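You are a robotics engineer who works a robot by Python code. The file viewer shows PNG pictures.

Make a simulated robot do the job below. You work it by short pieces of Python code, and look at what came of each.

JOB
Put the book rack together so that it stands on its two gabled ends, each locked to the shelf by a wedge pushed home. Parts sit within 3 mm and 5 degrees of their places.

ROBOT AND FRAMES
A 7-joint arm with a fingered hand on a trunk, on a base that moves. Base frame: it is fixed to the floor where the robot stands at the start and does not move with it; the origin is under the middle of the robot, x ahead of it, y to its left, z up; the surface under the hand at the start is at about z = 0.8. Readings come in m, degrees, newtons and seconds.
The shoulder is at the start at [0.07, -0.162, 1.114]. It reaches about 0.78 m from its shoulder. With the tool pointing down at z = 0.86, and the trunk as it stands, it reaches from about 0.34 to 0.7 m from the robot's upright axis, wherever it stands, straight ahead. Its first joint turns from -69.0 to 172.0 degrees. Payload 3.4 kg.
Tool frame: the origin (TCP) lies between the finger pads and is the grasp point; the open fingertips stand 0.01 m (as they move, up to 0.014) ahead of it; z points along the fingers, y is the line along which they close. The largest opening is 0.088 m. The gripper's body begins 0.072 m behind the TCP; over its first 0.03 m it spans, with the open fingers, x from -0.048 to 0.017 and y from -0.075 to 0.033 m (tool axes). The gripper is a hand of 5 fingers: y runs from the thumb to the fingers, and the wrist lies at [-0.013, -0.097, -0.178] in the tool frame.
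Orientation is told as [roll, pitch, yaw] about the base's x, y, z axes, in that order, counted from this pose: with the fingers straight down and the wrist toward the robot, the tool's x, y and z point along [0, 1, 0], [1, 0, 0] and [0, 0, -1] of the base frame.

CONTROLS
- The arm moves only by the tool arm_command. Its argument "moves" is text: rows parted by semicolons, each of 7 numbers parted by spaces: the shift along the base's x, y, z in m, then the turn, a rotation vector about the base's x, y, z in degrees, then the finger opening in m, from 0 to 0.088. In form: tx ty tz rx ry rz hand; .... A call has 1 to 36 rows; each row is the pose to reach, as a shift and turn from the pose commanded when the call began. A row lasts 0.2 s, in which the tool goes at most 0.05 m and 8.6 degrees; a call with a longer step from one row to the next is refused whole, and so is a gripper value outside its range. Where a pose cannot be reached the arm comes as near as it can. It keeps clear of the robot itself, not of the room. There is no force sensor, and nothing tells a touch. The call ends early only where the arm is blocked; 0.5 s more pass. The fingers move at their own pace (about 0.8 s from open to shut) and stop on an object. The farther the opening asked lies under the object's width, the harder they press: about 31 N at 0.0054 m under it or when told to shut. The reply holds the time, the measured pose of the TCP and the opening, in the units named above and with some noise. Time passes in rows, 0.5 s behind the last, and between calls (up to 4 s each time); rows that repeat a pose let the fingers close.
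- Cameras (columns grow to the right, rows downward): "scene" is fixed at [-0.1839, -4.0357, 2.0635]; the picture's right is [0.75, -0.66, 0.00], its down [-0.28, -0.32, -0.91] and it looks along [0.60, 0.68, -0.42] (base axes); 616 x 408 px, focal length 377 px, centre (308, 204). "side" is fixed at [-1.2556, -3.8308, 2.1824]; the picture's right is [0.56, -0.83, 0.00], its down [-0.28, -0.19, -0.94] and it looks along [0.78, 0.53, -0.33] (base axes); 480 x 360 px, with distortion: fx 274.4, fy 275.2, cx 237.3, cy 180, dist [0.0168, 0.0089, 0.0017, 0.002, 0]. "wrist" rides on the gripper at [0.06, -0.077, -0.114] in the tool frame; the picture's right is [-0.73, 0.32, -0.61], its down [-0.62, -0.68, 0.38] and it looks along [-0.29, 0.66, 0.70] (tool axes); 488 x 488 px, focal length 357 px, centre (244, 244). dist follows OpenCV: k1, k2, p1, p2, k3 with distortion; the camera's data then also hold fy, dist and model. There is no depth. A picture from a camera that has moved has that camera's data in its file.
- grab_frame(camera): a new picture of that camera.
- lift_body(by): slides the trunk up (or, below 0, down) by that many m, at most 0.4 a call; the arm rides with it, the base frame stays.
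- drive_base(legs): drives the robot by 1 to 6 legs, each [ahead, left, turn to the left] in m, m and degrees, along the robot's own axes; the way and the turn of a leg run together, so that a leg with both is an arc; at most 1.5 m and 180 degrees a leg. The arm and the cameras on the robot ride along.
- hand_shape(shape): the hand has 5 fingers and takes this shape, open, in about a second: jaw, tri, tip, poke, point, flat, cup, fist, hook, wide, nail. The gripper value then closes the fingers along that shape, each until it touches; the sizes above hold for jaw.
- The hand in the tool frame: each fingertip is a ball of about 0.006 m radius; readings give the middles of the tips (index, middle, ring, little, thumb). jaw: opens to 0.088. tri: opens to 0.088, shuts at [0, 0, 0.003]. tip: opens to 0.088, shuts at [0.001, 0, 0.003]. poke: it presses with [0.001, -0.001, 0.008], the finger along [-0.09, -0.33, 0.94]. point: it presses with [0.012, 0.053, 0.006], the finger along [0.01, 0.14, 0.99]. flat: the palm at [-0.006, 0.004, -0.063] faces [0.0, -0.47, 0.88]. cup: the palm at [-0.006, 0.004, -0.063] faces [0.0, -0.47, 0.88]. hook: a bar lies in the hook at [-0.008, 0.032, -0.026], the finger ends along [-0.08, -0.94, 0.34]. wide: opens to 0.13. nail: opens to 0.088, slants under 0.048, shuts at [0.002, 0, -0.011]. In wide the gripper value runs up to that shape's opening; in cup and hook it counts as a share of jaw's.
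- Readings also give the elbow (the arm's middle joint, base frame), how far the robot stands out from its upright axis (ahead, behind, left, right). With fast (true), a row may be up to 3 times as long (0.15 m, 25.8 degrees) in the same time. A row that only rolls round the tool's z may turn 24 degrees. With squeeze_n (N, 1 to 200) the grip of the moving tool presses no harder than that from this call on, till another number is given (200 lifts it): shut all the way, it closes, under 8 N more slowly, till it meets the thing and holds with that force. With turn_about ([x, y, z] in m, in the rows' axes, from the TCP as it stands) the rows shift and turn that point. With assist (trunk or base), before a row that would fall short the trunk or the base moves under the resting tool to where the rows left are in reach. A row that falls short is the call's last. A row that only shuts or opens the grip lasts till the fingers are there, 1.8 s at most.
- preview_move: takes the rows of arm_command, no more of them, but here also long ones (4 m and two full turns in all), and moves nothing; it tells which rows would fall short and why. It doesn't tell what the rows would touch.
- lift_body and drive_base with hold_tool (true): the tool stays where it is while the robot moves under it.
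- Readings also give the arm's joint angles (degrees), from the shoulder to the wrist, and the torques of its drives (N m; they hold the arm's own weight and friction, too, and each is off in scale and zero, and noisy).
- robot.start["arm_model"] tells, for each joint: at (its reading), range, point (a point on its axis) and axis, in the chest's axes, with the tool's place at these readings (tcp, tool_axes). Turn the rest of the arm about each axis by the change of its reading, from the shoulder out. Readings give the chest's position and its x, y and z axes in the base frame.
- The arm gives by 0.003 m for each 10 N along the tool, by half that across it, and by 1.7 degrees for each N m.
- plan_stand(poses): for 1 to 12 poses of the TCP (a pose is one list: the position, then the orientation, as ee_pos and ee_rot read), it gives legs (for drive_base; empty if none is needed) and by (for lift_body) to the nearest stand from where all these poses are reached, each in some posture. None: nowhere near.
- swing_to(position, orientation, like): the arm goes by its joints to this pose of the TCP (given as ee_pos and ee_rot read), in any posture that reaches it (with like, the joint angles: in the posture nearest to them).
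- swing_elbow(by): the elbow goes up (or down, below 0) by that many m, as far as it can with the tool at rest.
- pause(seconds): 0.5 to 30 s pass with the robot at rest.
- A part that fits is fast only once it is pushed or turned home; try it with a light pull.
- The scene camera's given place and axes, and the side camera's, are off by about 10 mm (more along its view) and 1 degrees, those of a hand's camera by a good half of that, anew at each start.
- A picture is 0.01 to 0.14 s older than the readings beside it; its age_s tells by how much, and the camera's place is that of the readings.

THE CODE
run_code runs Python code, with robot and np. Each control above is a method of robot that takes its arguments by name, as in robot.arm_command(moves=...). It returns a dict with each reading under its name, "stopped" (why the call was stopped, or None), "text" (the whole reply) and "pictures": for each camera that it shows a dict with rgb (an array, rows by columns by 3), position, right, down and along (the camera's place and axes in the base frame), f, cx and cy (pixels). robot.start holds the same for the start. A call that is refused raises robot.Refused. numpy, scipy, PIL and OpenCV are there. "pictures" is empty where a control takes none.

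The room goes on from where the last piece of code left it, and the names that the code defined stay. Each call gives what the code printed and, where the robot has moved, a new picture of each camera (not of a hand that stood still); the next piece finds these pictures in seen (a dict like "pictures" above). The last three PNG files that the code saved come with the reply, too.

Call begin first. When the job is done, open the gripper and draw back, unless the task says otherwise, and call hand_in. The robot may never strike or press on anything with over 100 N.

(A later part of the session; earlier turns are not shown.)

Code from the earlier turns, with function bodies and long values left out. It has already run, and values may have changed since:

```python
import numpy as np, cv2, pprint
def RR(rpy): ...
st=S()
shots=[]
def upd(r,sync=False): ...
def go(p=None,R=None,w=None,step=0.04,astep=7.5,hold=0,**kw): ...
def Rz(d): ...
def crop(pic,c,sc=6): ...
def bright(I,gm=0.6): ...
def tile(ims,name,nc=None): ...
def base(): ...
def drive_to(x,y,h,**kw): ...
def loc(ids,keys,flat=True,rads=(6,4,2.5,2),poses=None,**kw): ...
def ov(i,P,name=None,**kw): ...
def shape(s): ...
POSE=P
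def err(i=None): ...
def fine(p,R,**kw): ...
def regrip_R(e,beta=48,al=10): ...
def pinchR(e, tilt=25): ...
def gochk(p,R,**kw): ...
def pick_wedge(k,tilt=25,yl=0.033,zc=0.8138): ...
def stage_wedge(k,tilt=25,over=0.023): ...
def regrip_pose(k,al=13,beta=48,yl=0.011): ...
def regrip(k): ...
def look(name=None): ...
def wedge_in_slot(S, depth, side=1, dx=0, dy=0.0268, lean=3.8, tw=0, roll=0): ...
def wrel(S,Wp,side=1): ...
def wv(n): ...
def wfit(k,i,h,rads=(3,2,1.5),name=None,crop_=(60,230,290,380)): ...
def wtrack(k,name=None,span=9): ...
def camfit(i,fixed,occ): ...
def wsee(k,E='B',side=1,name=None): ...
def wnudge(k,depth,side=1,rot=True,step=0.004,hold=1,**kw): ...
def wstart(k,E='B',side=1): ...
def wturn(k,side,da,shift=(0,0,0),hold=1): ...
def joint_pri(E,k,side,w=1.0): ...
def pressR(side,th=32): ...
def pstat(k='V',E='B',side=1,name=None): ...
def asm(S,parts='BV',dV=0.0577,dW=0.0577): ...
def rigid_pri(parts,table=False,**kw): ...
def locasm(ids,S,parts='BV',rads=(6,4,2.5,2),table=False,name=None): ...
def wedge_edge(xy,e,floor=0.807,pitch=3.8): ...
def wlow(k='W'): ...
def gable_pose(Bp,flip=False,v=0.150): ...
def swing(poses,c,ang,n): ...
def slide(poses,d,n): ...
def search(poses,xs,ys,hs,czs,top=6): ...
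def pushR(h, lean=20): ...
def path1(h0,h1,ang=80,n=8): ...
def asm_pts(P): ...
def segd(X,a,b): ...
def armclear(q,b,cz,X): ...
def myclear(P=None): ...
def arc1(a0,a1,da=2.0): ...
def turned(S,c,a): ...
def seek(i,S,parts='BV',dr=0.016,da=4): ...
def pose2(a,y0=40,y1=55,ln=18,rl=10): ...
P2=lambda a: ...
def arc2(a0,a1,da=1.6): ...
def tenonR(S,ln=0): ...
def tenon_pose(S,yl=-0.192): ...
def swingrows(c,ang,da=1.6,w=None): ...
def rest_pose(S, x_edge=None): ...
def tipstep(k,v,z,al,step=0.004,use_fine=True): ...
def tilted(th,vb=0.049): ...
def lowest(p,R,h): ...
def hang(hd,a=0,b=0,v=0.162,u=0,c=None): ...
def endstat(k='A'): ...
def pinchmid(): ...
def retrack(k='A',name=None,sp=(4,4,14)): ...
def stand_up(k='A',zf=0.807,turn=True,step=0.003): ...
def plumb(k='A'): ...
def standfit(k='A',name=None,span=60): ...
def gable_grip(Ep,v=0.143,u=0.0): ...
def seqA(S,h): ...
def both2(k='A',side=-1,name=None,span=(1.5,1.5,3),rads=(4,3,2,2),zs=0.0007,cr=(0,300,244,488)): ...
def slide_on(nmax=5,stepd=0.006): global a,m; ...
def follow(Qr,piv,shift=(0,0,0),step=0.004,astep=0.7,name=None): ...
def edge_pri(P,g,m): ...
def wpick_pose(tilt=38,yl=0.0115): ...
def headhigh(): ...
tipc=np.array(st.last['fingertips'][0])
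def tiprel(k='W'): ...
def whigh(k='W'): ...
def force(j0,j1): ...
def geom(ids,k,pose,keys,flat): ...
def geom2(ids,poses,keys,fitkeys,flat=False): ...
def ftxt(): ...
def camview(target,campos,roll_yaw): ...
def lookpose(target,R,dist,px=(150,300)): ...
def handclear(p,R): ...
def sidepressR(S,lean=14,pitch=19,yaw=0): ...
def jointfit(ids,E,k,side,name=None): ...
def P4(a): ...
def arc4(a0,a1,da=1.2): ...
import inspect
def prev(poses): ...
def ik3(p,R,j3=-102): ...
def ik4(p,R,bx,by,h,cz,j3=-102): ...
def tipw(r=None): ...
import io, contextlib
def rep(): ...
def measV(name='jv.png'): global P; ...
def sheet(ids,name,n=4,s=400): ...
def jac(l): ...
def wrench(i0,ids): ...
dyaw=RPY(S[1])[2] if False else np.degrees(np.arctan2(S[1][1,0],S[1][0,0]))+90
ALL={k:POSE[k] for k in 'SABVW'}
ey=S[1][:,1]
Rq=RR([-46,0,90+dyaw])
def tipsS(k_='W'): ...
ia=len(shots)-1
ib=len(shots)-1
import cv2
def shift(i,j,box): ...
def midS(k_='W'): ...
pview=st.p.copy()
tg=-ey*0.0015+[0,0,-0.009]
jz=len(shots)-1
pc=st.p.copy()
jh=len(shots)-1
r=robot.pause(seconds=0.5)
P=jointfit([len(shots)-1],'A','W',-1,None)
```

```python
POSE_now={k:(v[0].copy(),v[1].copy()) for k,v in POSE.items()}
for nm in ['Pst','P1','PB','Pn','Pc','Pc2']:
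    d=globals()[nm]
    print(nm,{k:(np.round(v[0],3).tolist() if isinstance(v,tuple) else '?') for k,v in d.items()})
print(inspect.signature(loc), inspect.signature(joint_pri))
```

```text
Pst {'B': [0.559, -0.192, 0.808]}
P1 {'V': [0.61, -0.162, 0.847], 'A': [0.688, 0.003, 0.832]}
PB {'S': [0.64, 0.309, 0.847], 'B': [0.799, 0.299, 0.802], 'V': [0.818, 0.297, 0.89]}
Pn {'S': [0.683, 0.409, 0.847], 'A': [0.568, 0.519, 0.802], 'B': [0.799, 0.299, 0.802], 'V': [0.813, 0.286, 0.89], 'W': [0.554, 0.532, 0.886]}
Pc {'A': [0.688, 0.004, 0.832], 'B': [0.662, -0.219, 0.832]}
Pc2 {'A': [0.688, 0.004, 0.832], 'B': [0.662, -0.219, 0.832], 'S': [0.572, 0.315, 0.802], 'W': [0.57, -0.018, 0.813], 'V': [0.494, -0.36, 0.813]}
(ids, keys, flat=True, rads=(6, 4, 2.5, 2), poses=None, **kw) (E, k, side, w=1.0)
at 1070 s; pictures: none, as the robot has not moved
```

```python
from scipy.spatial.transform import Rotation as Rot_
try:
    Rs=Rz(86.8)@Rot_.from_euler('x',7.5,degrees=True).as_matrix()
    S0=(np.zeros(3),Rs); v=asm(S0,'V',dV=0.0577)['V'][0]
    S0=(np.array([0.469,0.2655,0.8835])-v,Rs)
    res=locasm([158,159],S0,parts='BV',rads=(12,8,6,4,2.5,2),table=False,name='o1.png')
    print(type(res), res if isinstance(res,tuple) else '')
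    print({k:POSE[k][0] for k in 'SBV'})
finally:
    POSE_old={k:POSE[k] for k in POSE}; POSE.update(POSE_now)
```

```text
S [0.6503 0.2553 0.8264] [ 7.2   0.16 87.29]
B [0.4871 0.2629 0.802 ] [97.32  0.11 87.14]
V [0.478  0.2642 0.8822] [-89.82  -3.44 177.24]
rms 0.37 n 920
<class 'dict'> 
{'S': array([0.6533, 0.3748, 0.8449]), 'B': array([0.7993, 0.314 , 0.7998]), 'V': array([0.8171, 0.3069, 0.8864])}
at 1070 s; pictures: o1.png
```

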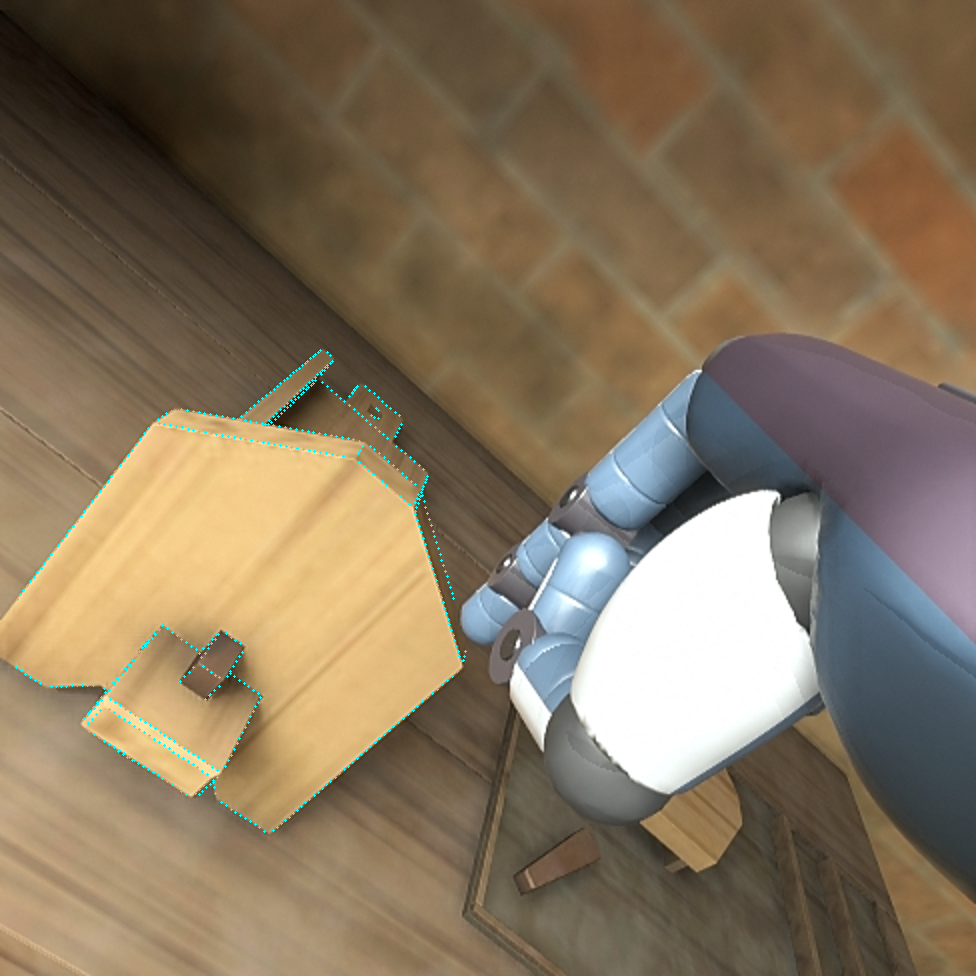

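```python
try:
    POSE.update(res)
    P_=loc([158],'SBV',flat=False,rads=(3,2.5,2))
    print(type(P_))
except Exception as e:
    import traceback; traceback.print_exc(); P_=res
finally:
    POSE.update(POSE_now)
for PP in (res,P_):
    if isinstance(PP,dict):
        Sx=PP['S']
        for k in 'BV':
            print(k,(Sx[1].T@(PP[k][0]-Sx[0])*1e3).round(2), (Sx[1].T@PP[k][1]).round(3).tolist())
Sx=POSE['S']
tile([bright(crop(shots[158],(100,270,250,440),5),0.9),ov(158,P_ if isinstance(P_,dict) else res,crop=(100,270,250,440),sc=5)],'o2.png')
```

```text
S [0.6514 0.254  0.8257] [ 7.16  0.61 87.19]
B [0.4872 0.2628 0.8025] [96.46  0.11 87.27]
V [0.4813 0.2626 0.8803] [-88.29  -4.95 176.63]
<class 'dict'>
B [ -0.07 159.1  -44.65] [[1.0, -0.001, -0.002], [-0.002, -0.002, -1.0], [0.001, 1.0, -0.002]]
V [  0.53 178.22  33.78] [[0.001, -0.0, -1.0], [0.998, -0.066, 0.001], [-0.066, -0.998, 0.0]]
B [  1.01 160.24 -43.48] [[1.0, -0.008, 0.002], [0.002, 0.012, -1.0], [0.008, 1.0, 0.012]]
V [ -0.28 175.78  32.89] [[0.009, -0.019, -1.0], [0.999, -0.038, 0.01], [-0.039, -0.999, 0.018]]
at 1070 s; pictures: o2.png
```

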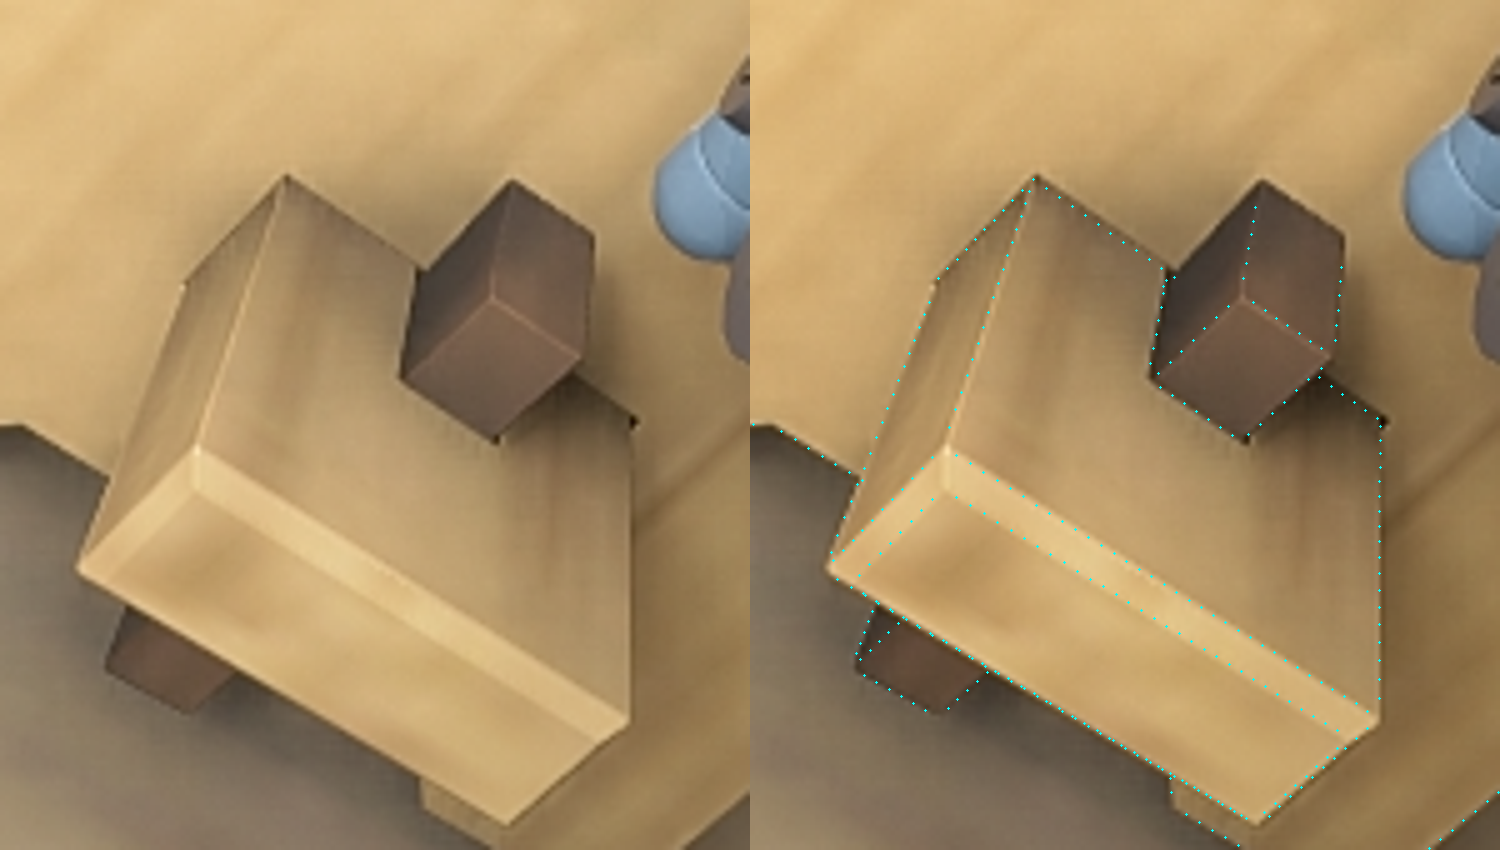

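```python
ALL={k:POSE[k] for k in 'SABVW'}; XR=asm_pts(ALL)
S=POSE['S']; ex=S[1][:,0]; ey=S[1][:,1]
r=gochk(POSE['W'][0]-ey*0.09+[0,0,0.08],Rq)
r=shape('poke'); r=go(w=0.0,hold=2); print(st.last['fingertips'][0])
Rw=RR([-3,-32,dyaw+14])
pW=POSE['W'][0]-Rw@tipc
XB=asm_pts({k:POSE[k] for k in 'SA'}); XR0=XR; XR=XB
print(handclear(pW-ey*0.002+[0,0,0.003],Rw),handclear(pW-ey*0.002+[0,0,-0.008],Rw),S[1].T@Rw@np.array([-0.09,-0.33,0.94])); XR=XR0
print(prev([(pW-ey*0.07+[0,0,0.07],Rw),(pW-ey*0.02+[0,0,0.025],Rw),(pW-ey*0.002+[0,0,0.008],Rw),(pW-ey*0.002+[0,0,-0.03],Rw)]))
```

```text
[0.0015, -0.0002, 0.0012]
0.010317269542963973 0.0034173586232769827 [ 0.0833  0.2422 -0.9669]
every row is in reach
fingertips at the last pose, as now bent (base frame): [[0.484, 0.44, 0.855], [0.459, 0.436, 0.889], [0.45, 0.424, 0.895], [0.445, 0.415, 0.899], [0.463, 0.448, 0.885]]
at 1073 s; pictures: scene, wrist, side
```

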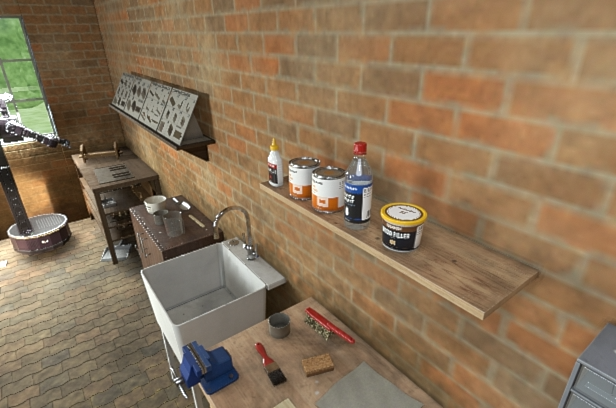

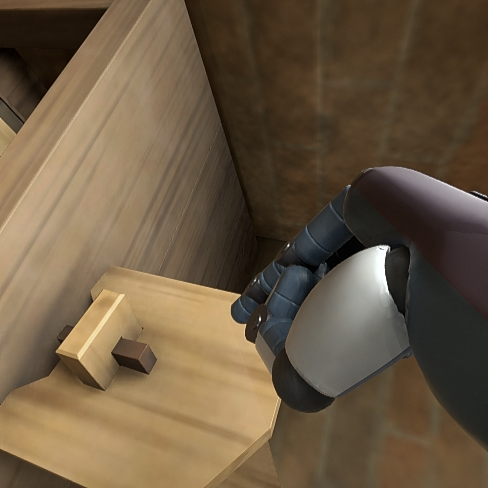

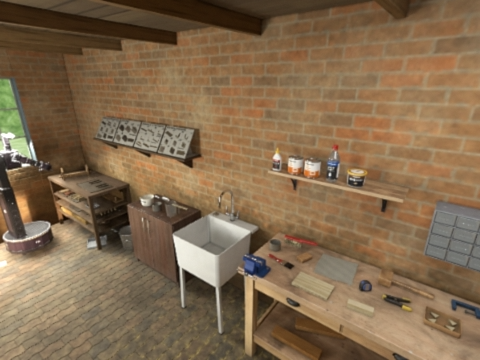

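```python
Rw=RR([-2,-33,dyaw+11]); pW=POSE['W'][0]-Rw@tipc
XR=XB; print(handclear(pW-ey*0.002+[0,0,0.003],Rw)); XR=XR0
r=gochk(pW-ey*0.07+[0,0,0.07],Rw); print(r['joint angles'],myclear(ALL))
r=gochk(pW-ey*0.02+[0,0,0.025],Rw); print(r['joint angles'],myclear(ALL),err()[0])
r=robot.pause(seconds=0.5); upd(r); look(); iw0=len(shots)-1
P=jointfit([iw0],'A','W',-1,'jw.png'); POSE.update(P); print(tiprel('W'))
```

```text
0.011168292199848176
[15.5, -1.6, -49.9, 101.3, -50.2, -77.1, 58.7] [0.327 0.215 0.101 0.191]
[19.3, -0.5, -46.7, 86.9, -49.0, -66.8, 66.8] [0.31  0.156 0.043 0.132] [-0.0003  0.0002 -0.0004]
shot 382
S [0.6529 0.3746 0.847 ] [   0.     -0.   -111.77]
A [0.5049 0.4338 0.8028] [90.27  0.2  68.05]
W [0.4871 0.4401 0.8884] [-90.59   3.24 158.2 ]
  mouth: side 0.21 gap 0.15 up 0.73 mm | lean 0.27 roll 0.20 yaw -0.17
  tip: side 0.08 out 24.18 depth 49.97 | head: side -0.67 out 28.33 high 23.41 | lean 3.24 roll -0.59 twist -0.01
rms 0.32 n 462 t 1078
[ 0.0185 -0.0253 -0.0004]
at 1078 s; pictures: scene, wrist, side, jw.png
```

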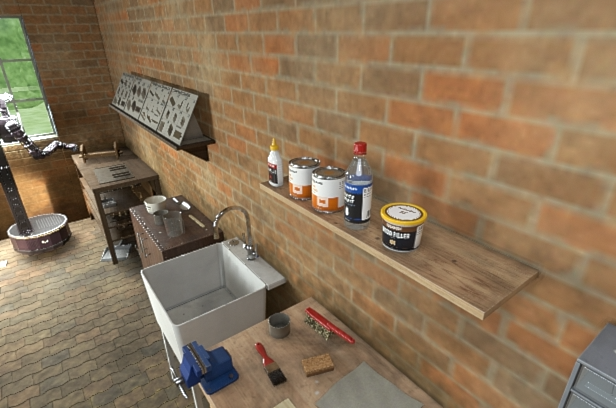

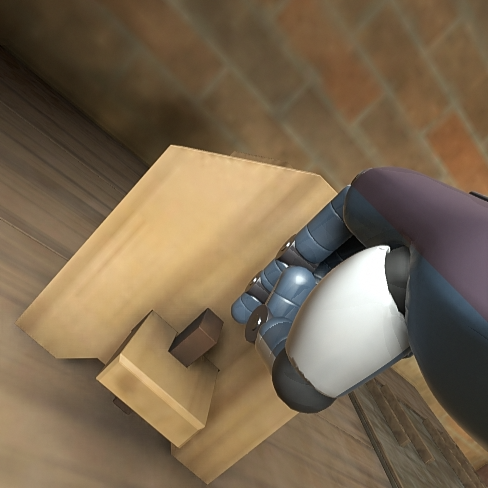

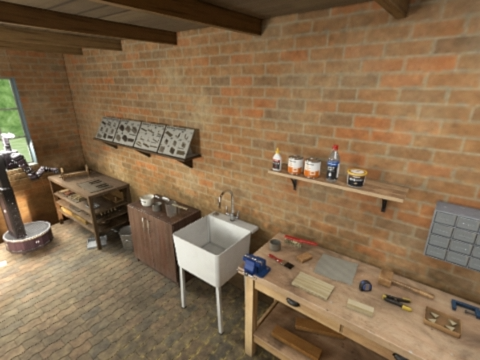

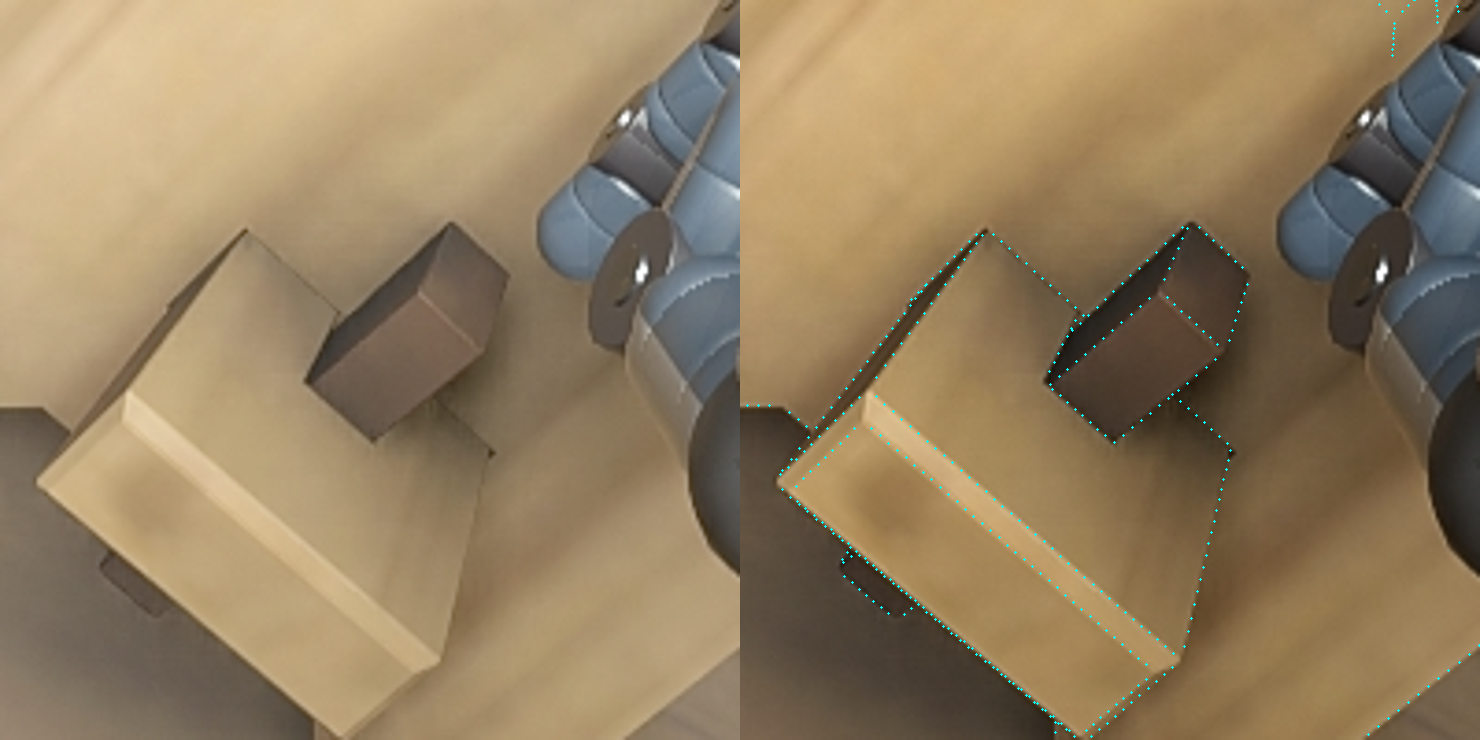

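```python
POSE_now={k:(v[0].copy(),v[1].copy()) for k,v in POSE.items()}
try:
    S0=(np.zeros(3),Rz(-90+0.4)); v=asm(S0,'W',dW=0.0517)['W'][0]
    S0=(np.array([0.4535,0.319,0.8855])-v,S0[1])
    S0=seek(305,S0,'AW')
    POSE['S']=S0; POSE.update(asm(S0,'AW',dW=0.051))
    jointfit([305],'A','W',-1,None); jointfit([305],'A','W',-1,'o1.png'); jointfit([306],'A','W',-1,None)
finally:
    POSE.update(POSE_now)
```

```text
S [0.6396 0.3102 0.845 ] [  0.    -0.   -93.25]
A [0.4803 0.3193 0.8007] [89.98  0.09 86.44]
W [0.4609 0.3197 0.8852] [-90.24   5.74 176.37]
  mouth: side 0.18 gap 0.60 up 0.71 mm | lean -0.02 roll 0.09 yaw -0.31
  tip: side -0.29 out 21.61 depth 50.99 | head: side -0.54 out 28.96 high 22.15 | lean 5.74 roll -0.22 twist -0.37
rms 0.36 n 489 t 1078
S [0.6396 0.3102 0.845 ] [  0.    -0.   -93.25]
A [0.4803 0.3193 0.8007] [89.98  0.09 86.44]
W [0.4609 0.3197 0.8852] [-90.24   5.74 176.37]
  mouth: side 0.18 gap 0.60 up 0.71 mm | lean -0.02 roll 0.09 yaw -0.31
  tip: side -0.29 out 21.61 depth 50.99 | head: side -0.54 out 28.96 high 22.15 | lean 5.74 roll -0.22 twist -0.37
rms 0.36 n 489 t 1078
S [0.6399 0.3092 0.8456] [  0.    -0.   -93.45]
A [0.4808 0.3185 0.8012] [89.85  0.1  86.69]
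W [0.4617 0.3194 0.8854] [-90.53   5.11 175.94]
  mouth: side -0.14 gap 0.59 up 0.62 mm | lean -0.14 roll 0.10 yaw 0.14
  tip: side 0.10 out 22.01 depth 51.38 | head: side -0.51 out 28.57 high 21.82 | lean 5.11 roll -0.51 twist -0.58
rms 0.34 n 395 t 1078
at 1078 s; pictures: o1.png
```

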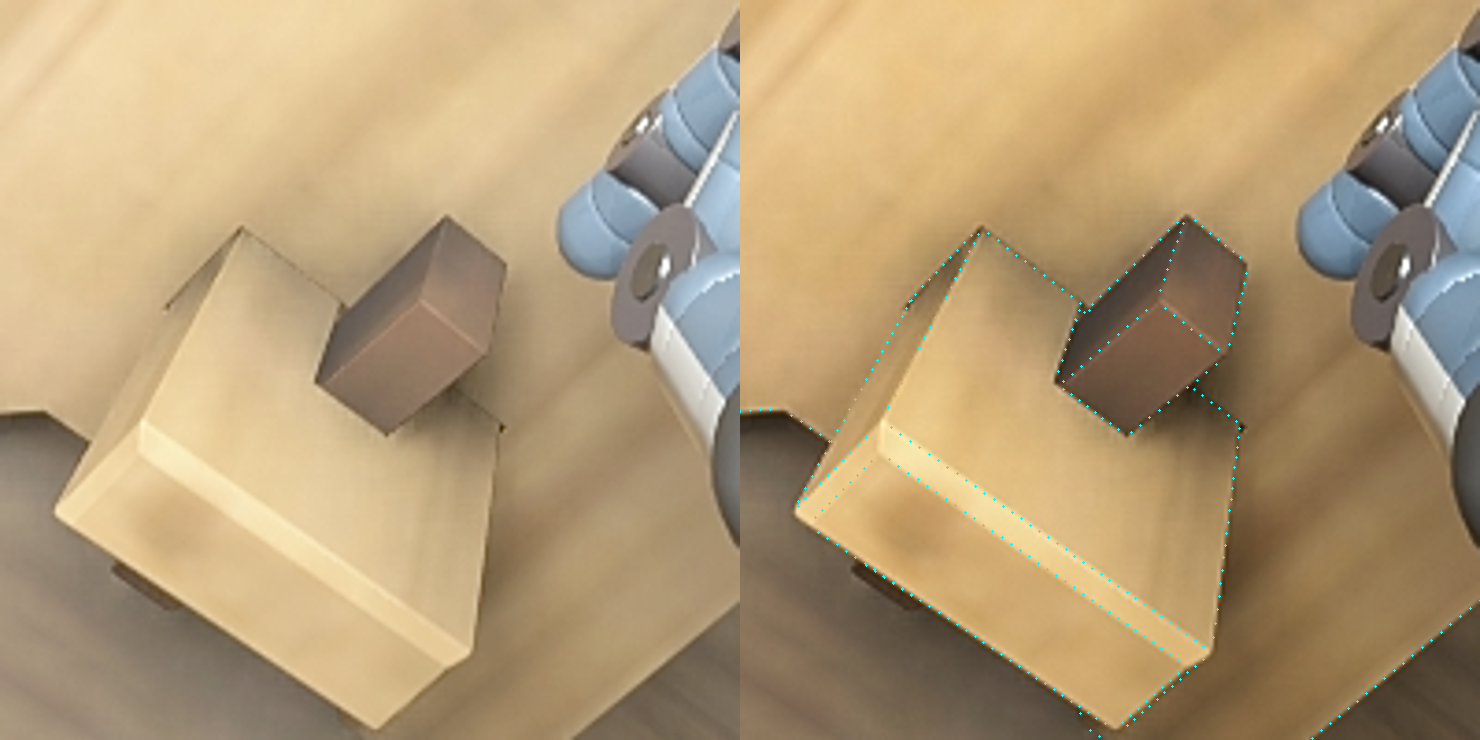

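```python
Wref=POSE['W'][0].copy(); pW=Wref-Rw@tipc
pvW=st.p.copy()
r=gochk(pW-ey*0.003+[0,0,0.014],Rw)
r=fine(pW-ey*0.003+[0,0,0.009],Rw)
look(); jz=len(shots)-1
def repW():
    with contextlib.redirect_stdout(io.StringIO()): look()
    t=tipw()-Wref
    F=force(jz,len(shots)-1)[0]
    print('cmd dz %.1f'%(1e3*(st.p[2]-pW[2])),'tip side %.1f out %.1f z %.1f'%(1e3*t@ex,-1e3*t@ey,1e3*t[2]),'err',(err()[0]*1e3).round(1),'F',F.round(1),'t',st.last['time'])
    return t,F
repW(); pc=st.p.copy()
for d in [4,7,10,13]:
    r=go(pc-[0,0,d*1e-3],Rw); t,F=repW()
    if F[2]>20 or t[2]<-0.003 or abs(t@ex)>0.004 or r['stopped']: break
tile([bright(crop(shots[j],(120,220,340,460),3.2),0.8) for j in (jz,len(shots)-1)],'pv.png')
```

```text
shot 383
cmd dz 7.7 tip side 0.2 out 4.6 z 7.9 err [-2.3  0.2  1.5] F [0. 0. 0.] t 1078.9
cmd dz 3.7 tip side -0.4 out 6.1 z 2.7 err [-3.2  0.6  0.1] F [-1.5 -0.5  0. ] t 1079.7
cmd dz 0.7 tip side -1.6 out 4.2 z 1.4 err [-2.5  1.4  2.1] F [ 5.3  3.5 -0.1] t 1080.3
cmd dz -2.3 tip side -1.4 out 4.5 z 2.4 err [-3.2  1.8  4.2] F [2.3 1.7 6.1] t 1080.8
cmd dz -5.3 tip side -0.4 out 5.2 z 0.5 err [-3.4  1.1  7.9] F [ 4.1  1.4 11.5] t 1081.5
at 1082 s; pictures: scene, wrist, side, pv.png
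```

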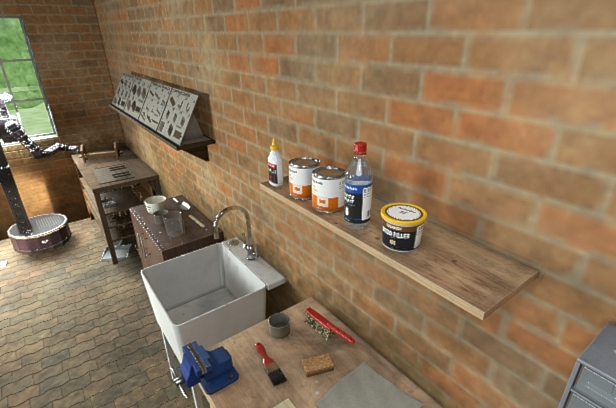

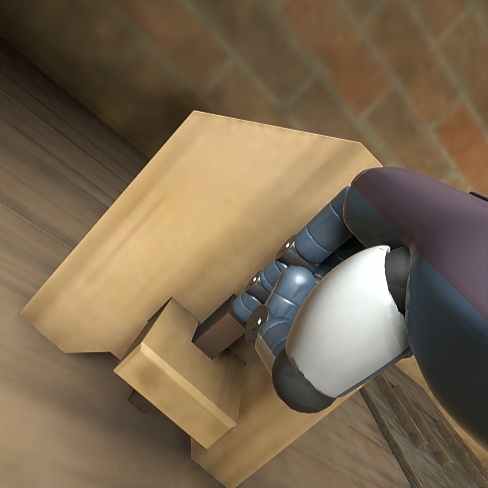

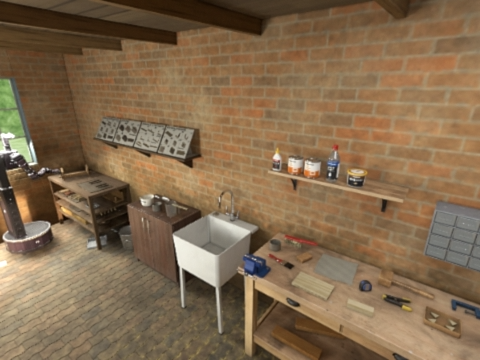

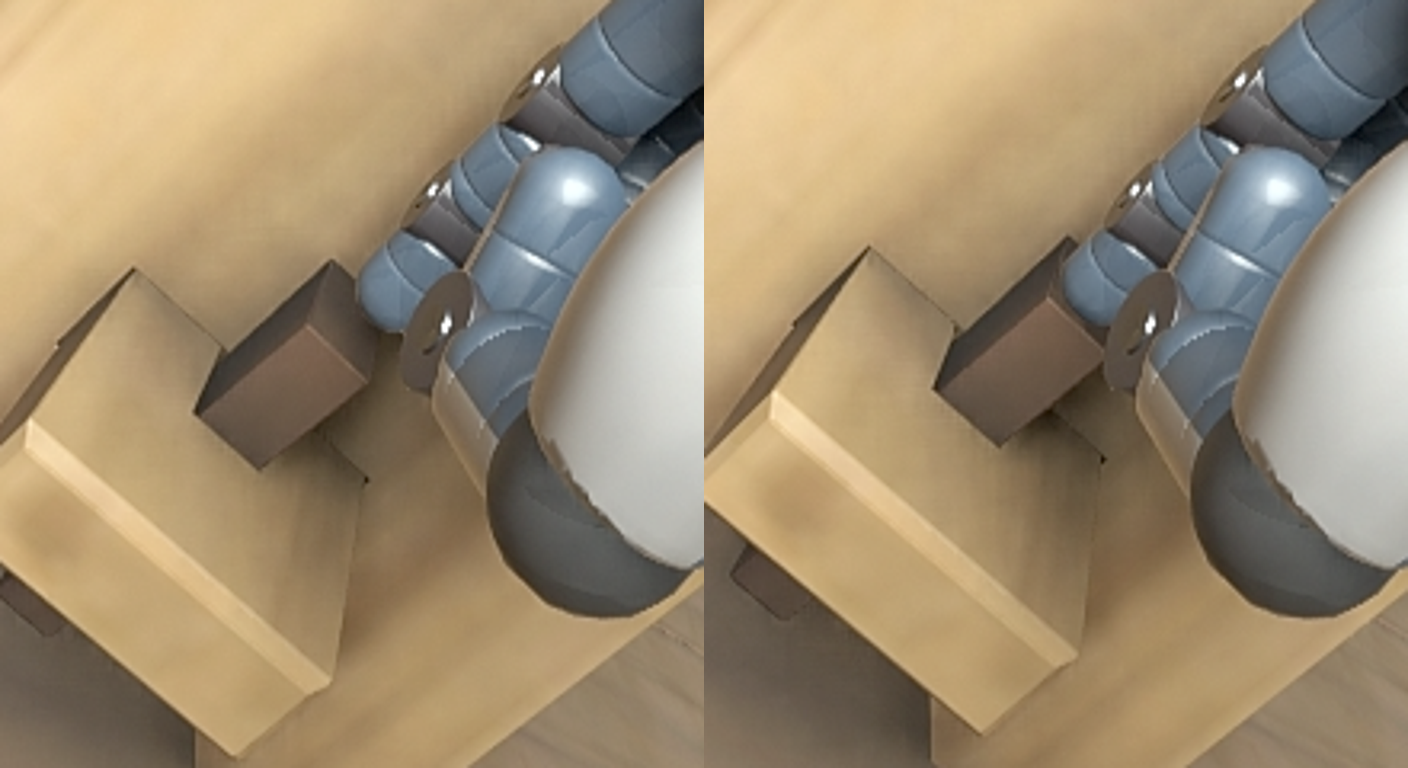

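```python
r=go(pc,Rw); pc=pc+ey*0.003+ex*0.0008; r=go(pc,Rw,hold=1); look(); jz=len(shots)-1
repW()
for d in [5,10,14,18,21,23.5,26,28,30,32,34]:
    r=go(pc-[0,0,d*1e-3],Rw); t,F=repW()
    if F[2]>42 or t[2]<-0.0035 or abs(t@ex)>0.004 or r['stopped']: break
print(r['stopped'],r['joint angles'])
tile([bright(crop(shots[j],(120,220,340,460),3.2),0.8) for j in (jz,len(shots)-1)],'pv.png')
```

```text
shot 389
cmd dz 7.7 tip side 1.7 out 2.5 z 5.5 err [-2.6 -0.2  0.1] F [0. 0. 0.] t 1082.9
cmd dz 2.7 tip side 0.4 out 2.9 z 3.0 err [-2.8  0.2  2. ] F [-3.3  0.   4.8] t 1083.5
cmd dz -2.3 tip side 0.6 out 2.7 z 0.8 err [-2.9  1.1  5. ] F [-1.6 -0.4  9.1] t 1084.3
cmd dz -6.3 tip side 1.1 out 4.3 z 1.2 err [-3.1  1.2  7.6] F [-1.5 -2.1 16.6] t 1084.9
cmd dz -10.3 tip side 0.5 out 3.4 z 1.0 err [-4.1  1.  11.9] F [ 1.  -0.9 21.1] t 1085.6
cmd dz -13.3 tip side 0.4 out 3.5 z -0.7 err [-4.6  0.3 14. ] F [ 2.1  0.1 24.4] t 1086.3
cmd dz -15.8 tip side -1.0 out 2.5 z -0.8 err [-4.8  2.5 15.8] F [-1.2 -1.2 29.2] t 1086.9
cmd dz -18.3 tip side -0.6 out 1.2 z 0.9 err [-4.9  2.1 17.8] F [-4.7 -2.5 33.7] t 1087.4
cmd dz -20.3 tip side -0.4 out 2.6 z 0.8 err [-4.8  2.6 20.7] F [-5.3 -3.2 36.9] t 1087.9
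cmd dz -22.3 tip side -0.3 out 2.7 z 0.8 err [-4.9  2.6 22.6] F [-5.8 -2.6 38.8] t 1088.4
cmd dz -24.3 tip side -0.2 out 2.7 z 1.1 err [-7.4  3.7 23.8] F [-4.7 -0.5 42.1] t 1089.0
None [21.3, -0.7, -47.0, 76.8, -52.5, -60.3, 75.6]
at 1089 s; pictures: scene, wrist, side, pv.png
```

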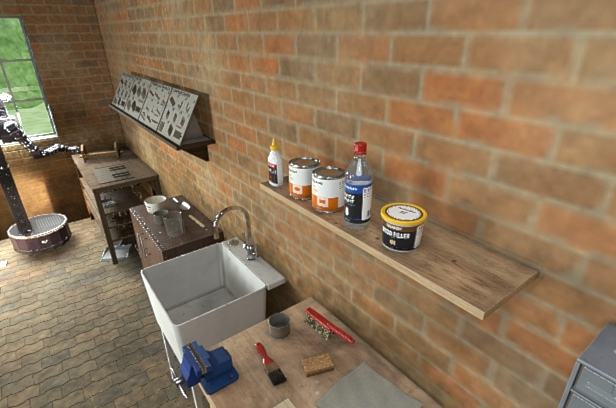

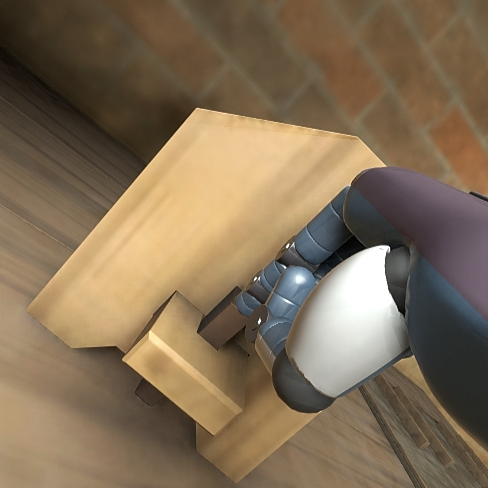

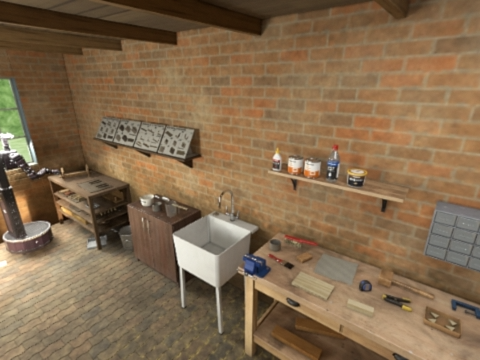

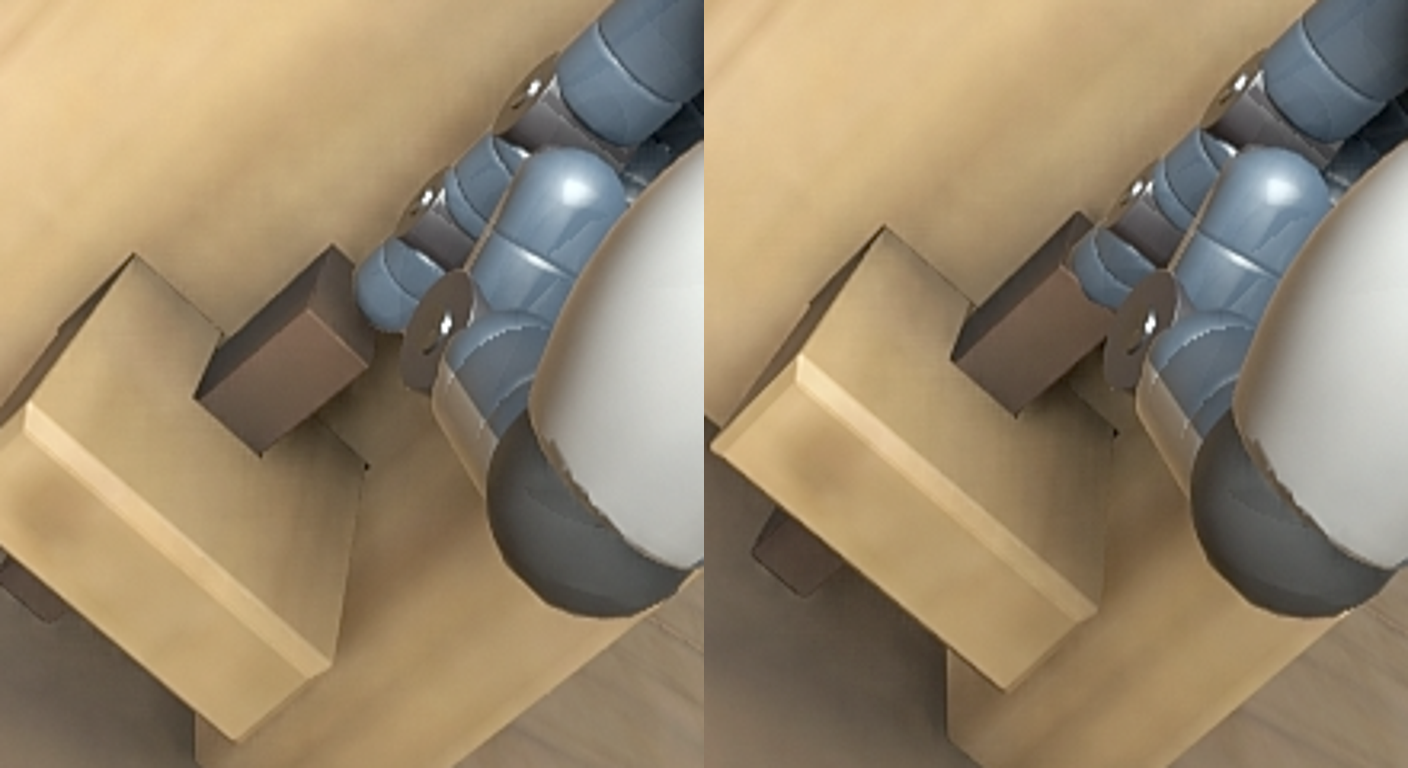

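```python
r=go(pc,Rw,step=0.008)
r=go(pvW,Rw,step=0.015); r=robot.pause(seconds=0.5); upd(r); look(); iw1=len(shots)-1
P=jointfit([iw1],'A','W',-1,'jw.png')
print('head',shift(iw0,iw1,(190,302,228,345)),'tenon',shift(iw0,iw1,(90,350,135,395)),'tenon2',shift(iw0,iw1,(165,405,212,455)))
```

```text
shot 401
S [0.656  0.3723 0.8448] [  -0.     -0.   -111.67]
A [0.508  0.4311 0.8005] [90.1   0.23 68.1 ]
W [0.4901 0.4376 0.8863] [-90.61   3.23 158.26]
  mouth: side 0.12 gap 0.22 up 0.72 mm | lean 0.10 roll 0.23 yaw -0.22
  tip: side 0.09 out 24.18 depth 49.84 | head: side -0.68 out 28.32 high 23.54 | lean 3.23 roll -0.60 twist -0.05
rms 0.31 n 457 t 1092
head (array([ 1.66, -4.94]), 0.992) tenon (array([ 3.95, -6.86]), 0.982) tenon2 (array([ 2.27, -8.25]), 0.994)
at 1092 s; pictures: scene, wrist, side, jw.png
```

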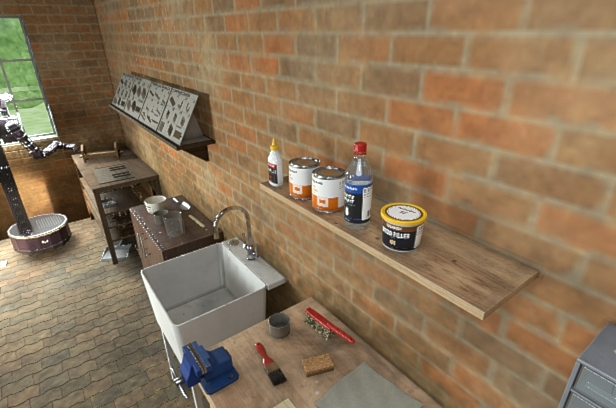

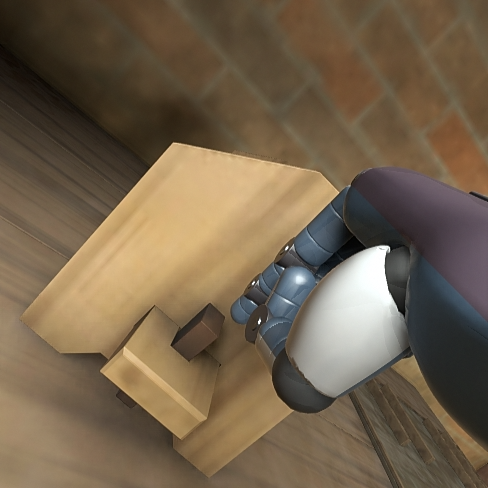

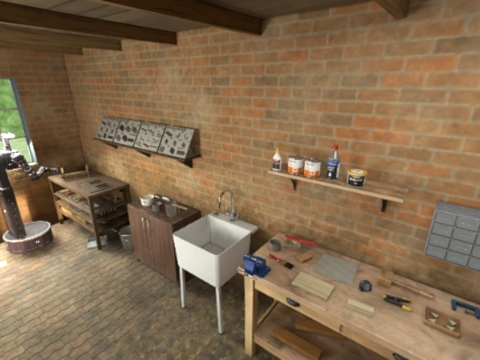

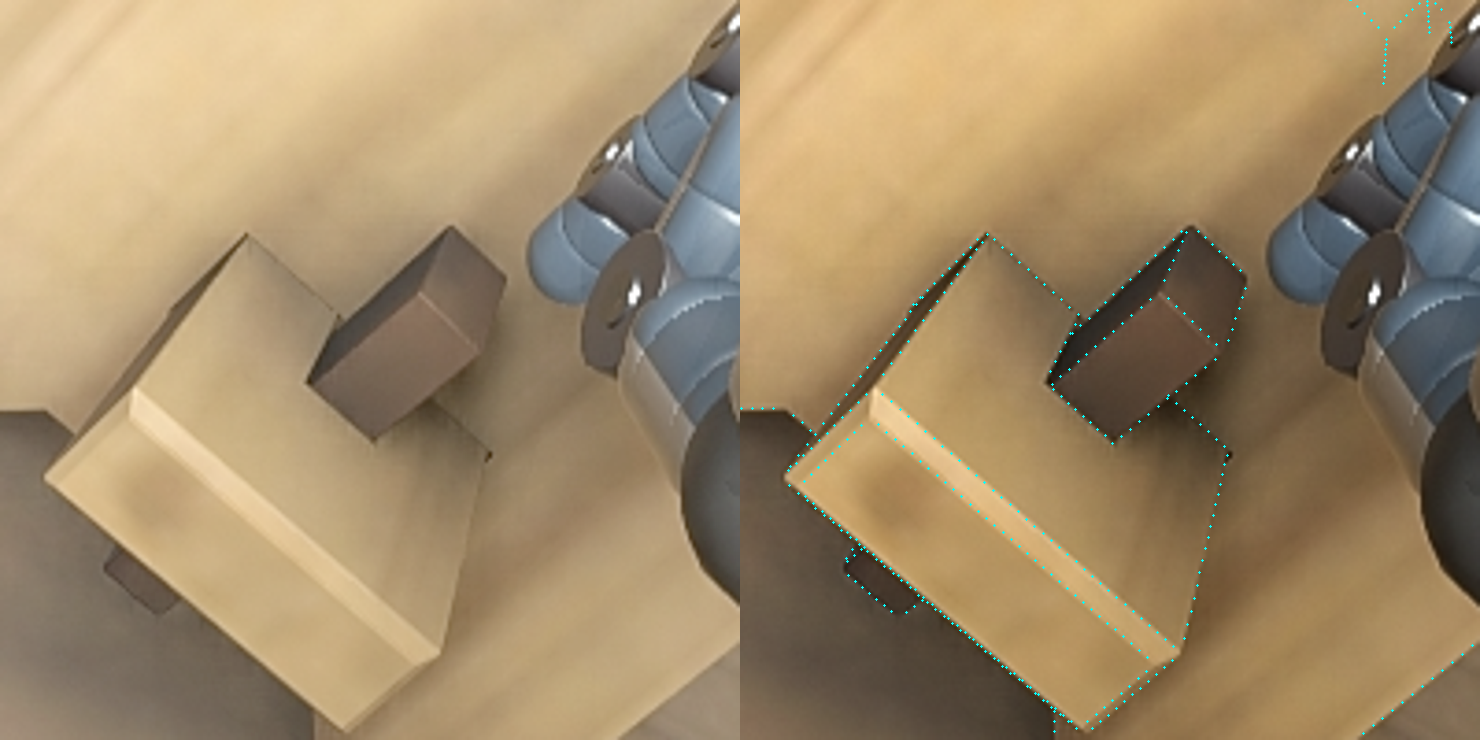

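```python
POSE.update(P); POSE.update(asm(POSE['S'],'BV',dV=0.0497)); ALL={k:POSE[k] for k in 'SABVW'}; XR=asm_pts(ALL)
r=gochk(pW-ey*0.07+[0,0,0.08],Rw)
r=gochk(np.array([0.40,0.33,1.08]),RR([-25,-15,40])); print(r['joint angles'],myclear(ALL))
r=gochk(np.array([0.36,0.08,1.22]),RR([-20,-10,30])); print(r['joint angles'],myclear(ALL))
r=gochk(np.array([0.30,-0.04,1.27]),RR([-15,-10,25])); print(r['joint angles'],myclear(ALL))
r=drive_to(-0.06,0.20,20); print(base(),r['stopped'],st.p)
r=robot.lift_body(by=-0.19); upd(r,True); print(r['ee_pos'],r['chest position'])
```

```text
UNREACH would fall short: row 4, 5 (row 4: the arm would meet the robot's body; short by 0.015 m and 4.0 degrees; another posture of the arm reaches the last pose; with assist the robot looks for a place from which the rows are in reach)
fingertips at the last pose, as now bent (base frame): [[0.398, 0.329, 1.077], [0.383, 0.328, 1.117], [0.384, 0.317, 1.128], [0.386, 0.31, 1.136], [0.378, 0.337, 1.108]]
Traceback (most recent call last):
  File "code251", line 3, in <module>
    r=gochk(np.array([0.40,0.33,1.08]),RR([-25,-15,40])); print(r['joint angles'],myclear(ALL))
  File "code68", line 7, in gochk
    if not t.startswith('every'): print('UNREACH',t[:400]); raise RuntimeError('unreachable')
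                                                            ^^^^^^^^^^^^^^^^^^^^^^^^^^^^^^^^^
RuntimeError: unreachable
at 1093 s; pictures: scene, wrist, side
```

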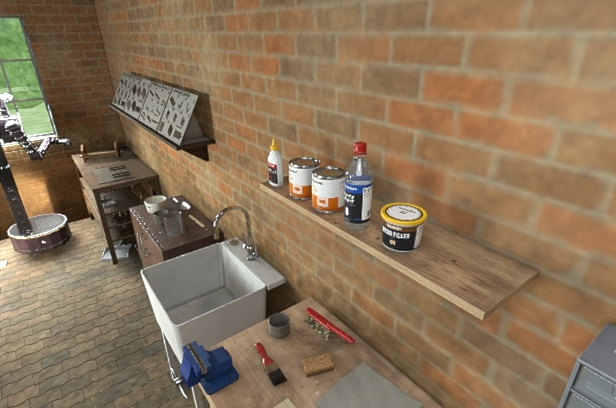

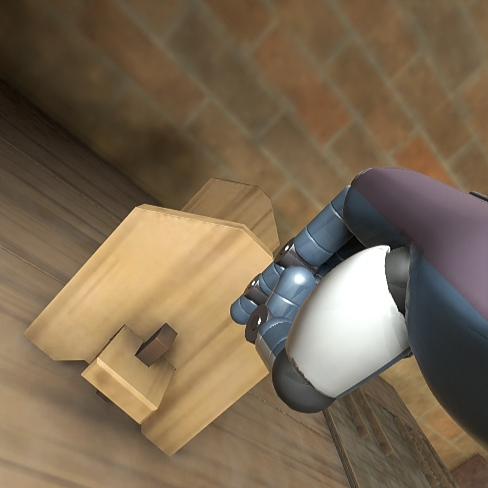

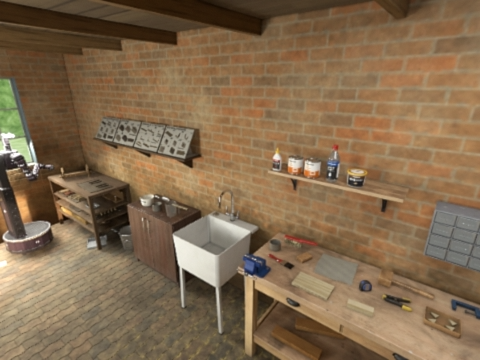

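```python
r=gochk(POSE['W'][0]-ey*0.09+[0,0,0.08],Rq); print(r['joint angles'],myclear(ALL))
r=gochk(POSE['W'][0]-ey*0.09+ex*0.06+[0,0,0.13],RR([-45,-3,65])); print(r['joint angles'],myclear(ALL))
r=gochk(np.array([0.42,0.22,1.13]),RR([-30,-5,50])); print(r['joint angles'],myclear(ALL))
r=gochk(np.array([0.32,-0.03,1.27]),RR([-15,-10,25])); print(r['joint angles'],myclear(ALL))
r=drive_to(-0.06,0.20,20); print(base(),r['stopped'],st.p)
r=robot.lift_body(by=-0.17); upd(r,True); print(r['ee_pos'],r['chest position'])
```

```text
[36.7, 19.6, -66.3, 113.8, -0.2, -70.6, -7.9] [0.3   0.213 0.119 0.203]
[35.7, 29.2, -60.3, 130.1, 4.7, -78.0, -6.2] [0.341 0.263 0.156 0.235]
[55.2, 63.5, -45.4, 127.3, 54.5, -68.4, -1.2] [0.499 0.379 0.278 0.32 ]
[61.6, 104.7, -38.7, 103.8, 107.1, -61.8, -24.6] [0.537 0.649 0.561 0.581]
base [-0.061, 0.1982, 20.2] None [0.43, 0.261, 0.261, 0.543]
[-0.061   0.1982 20.2   ] None [ 0.4706 -0.089   1.2695]
[0.4707, -0.0889, 1.0981] [-0.0585, 0.1976, 1.1082]
at 1106 s; pictures: scene, wrist, side
```

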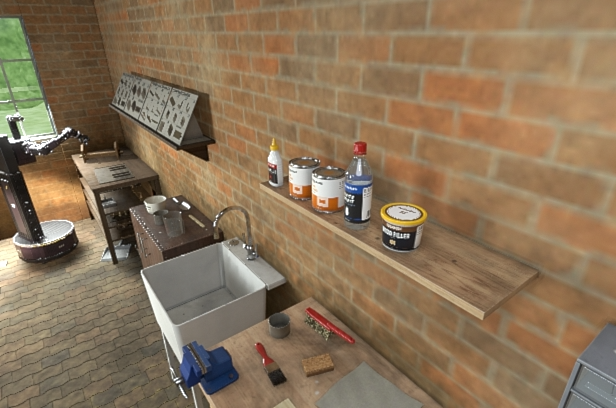

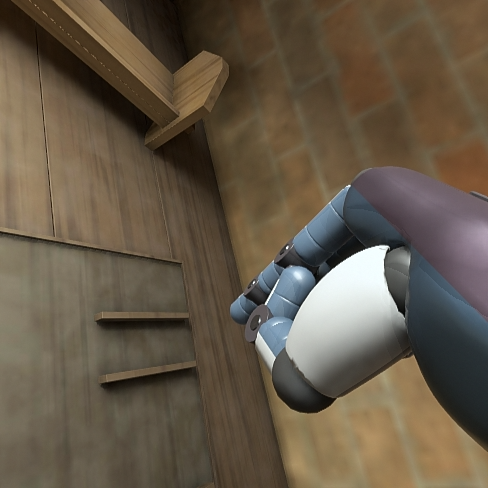

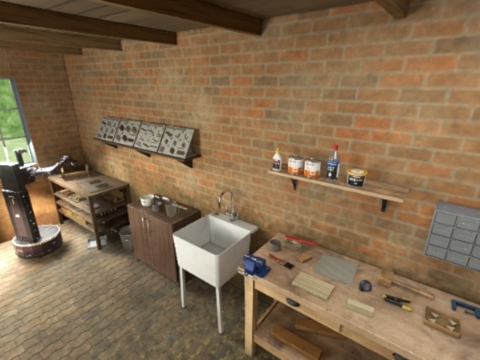

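```python
r=drive_to(0.095,0.13,50); print(base(),r['stopped'],st.p,myclear(ALL))
r=gochk(np.array([0.76,0.13,1.05]),RR([-5,-15,70])); print(r['joint angles'],myclear(ALL))
Rv=sidepressR(POSE['S'],8,20,7)
r=gochk(POSE['V'][0]+ex*0.10+ey*0.055+[0,0,0.055],Rv); print(r['joint angles'],myclear(ALL))
r=robot.pause(seconds=0.5); upd(r); look(); i0=len(shots)-1
S1=seek(i0,POSE['S'],'BV'); POSE['S']=S1; POSE.update(asm(S1,'ABVW',dV=0.0497,dW=0.0498))
P=jointfit([i0],'B','V',1,'jv.png')
```

```text
base [0.0969, 0.1288, 50.3] None [0.43, 0.261, 0.261, 0.542]
[ 0.0969  0.1288 50.3   ] None [0.702  0.1458 1.098 ] [0.327 0.352 0.244 0.315]
[62.6, 100.5, -50.5, 87.3, 118.4, -55.8, -37.0] [0.327 0.309 0.2   0.266]
[66.5, 68.1, -51.7, 35.4, 127.3, -71.1, -65.8] [0.281 0.189 0.09  0.141]
shot 402
S [0.6569 0.3726 0.846 ] [  -0.      0.   -111.68]
B [0.8046 0.3138 0.8011] [  90.03    0.07 -111.84]
V [0.8226 0.3067 0.8954] [-90.     3.95 -21.72]
  mouth: side 0.12 gap -0.06 up 0.07 mm | lean 0.03 roll 0.06 yaw -0.15
  tip: side 0.04 out 23.21 depth 41.91 | head: side 0.04 out 28.28 high 31.42 | lean 3.95 roll 0.00 twist -0.04
rms 0.29 n 412 t 1113
at 1113 s; pictures: scene, wrist, side, jv.png
```

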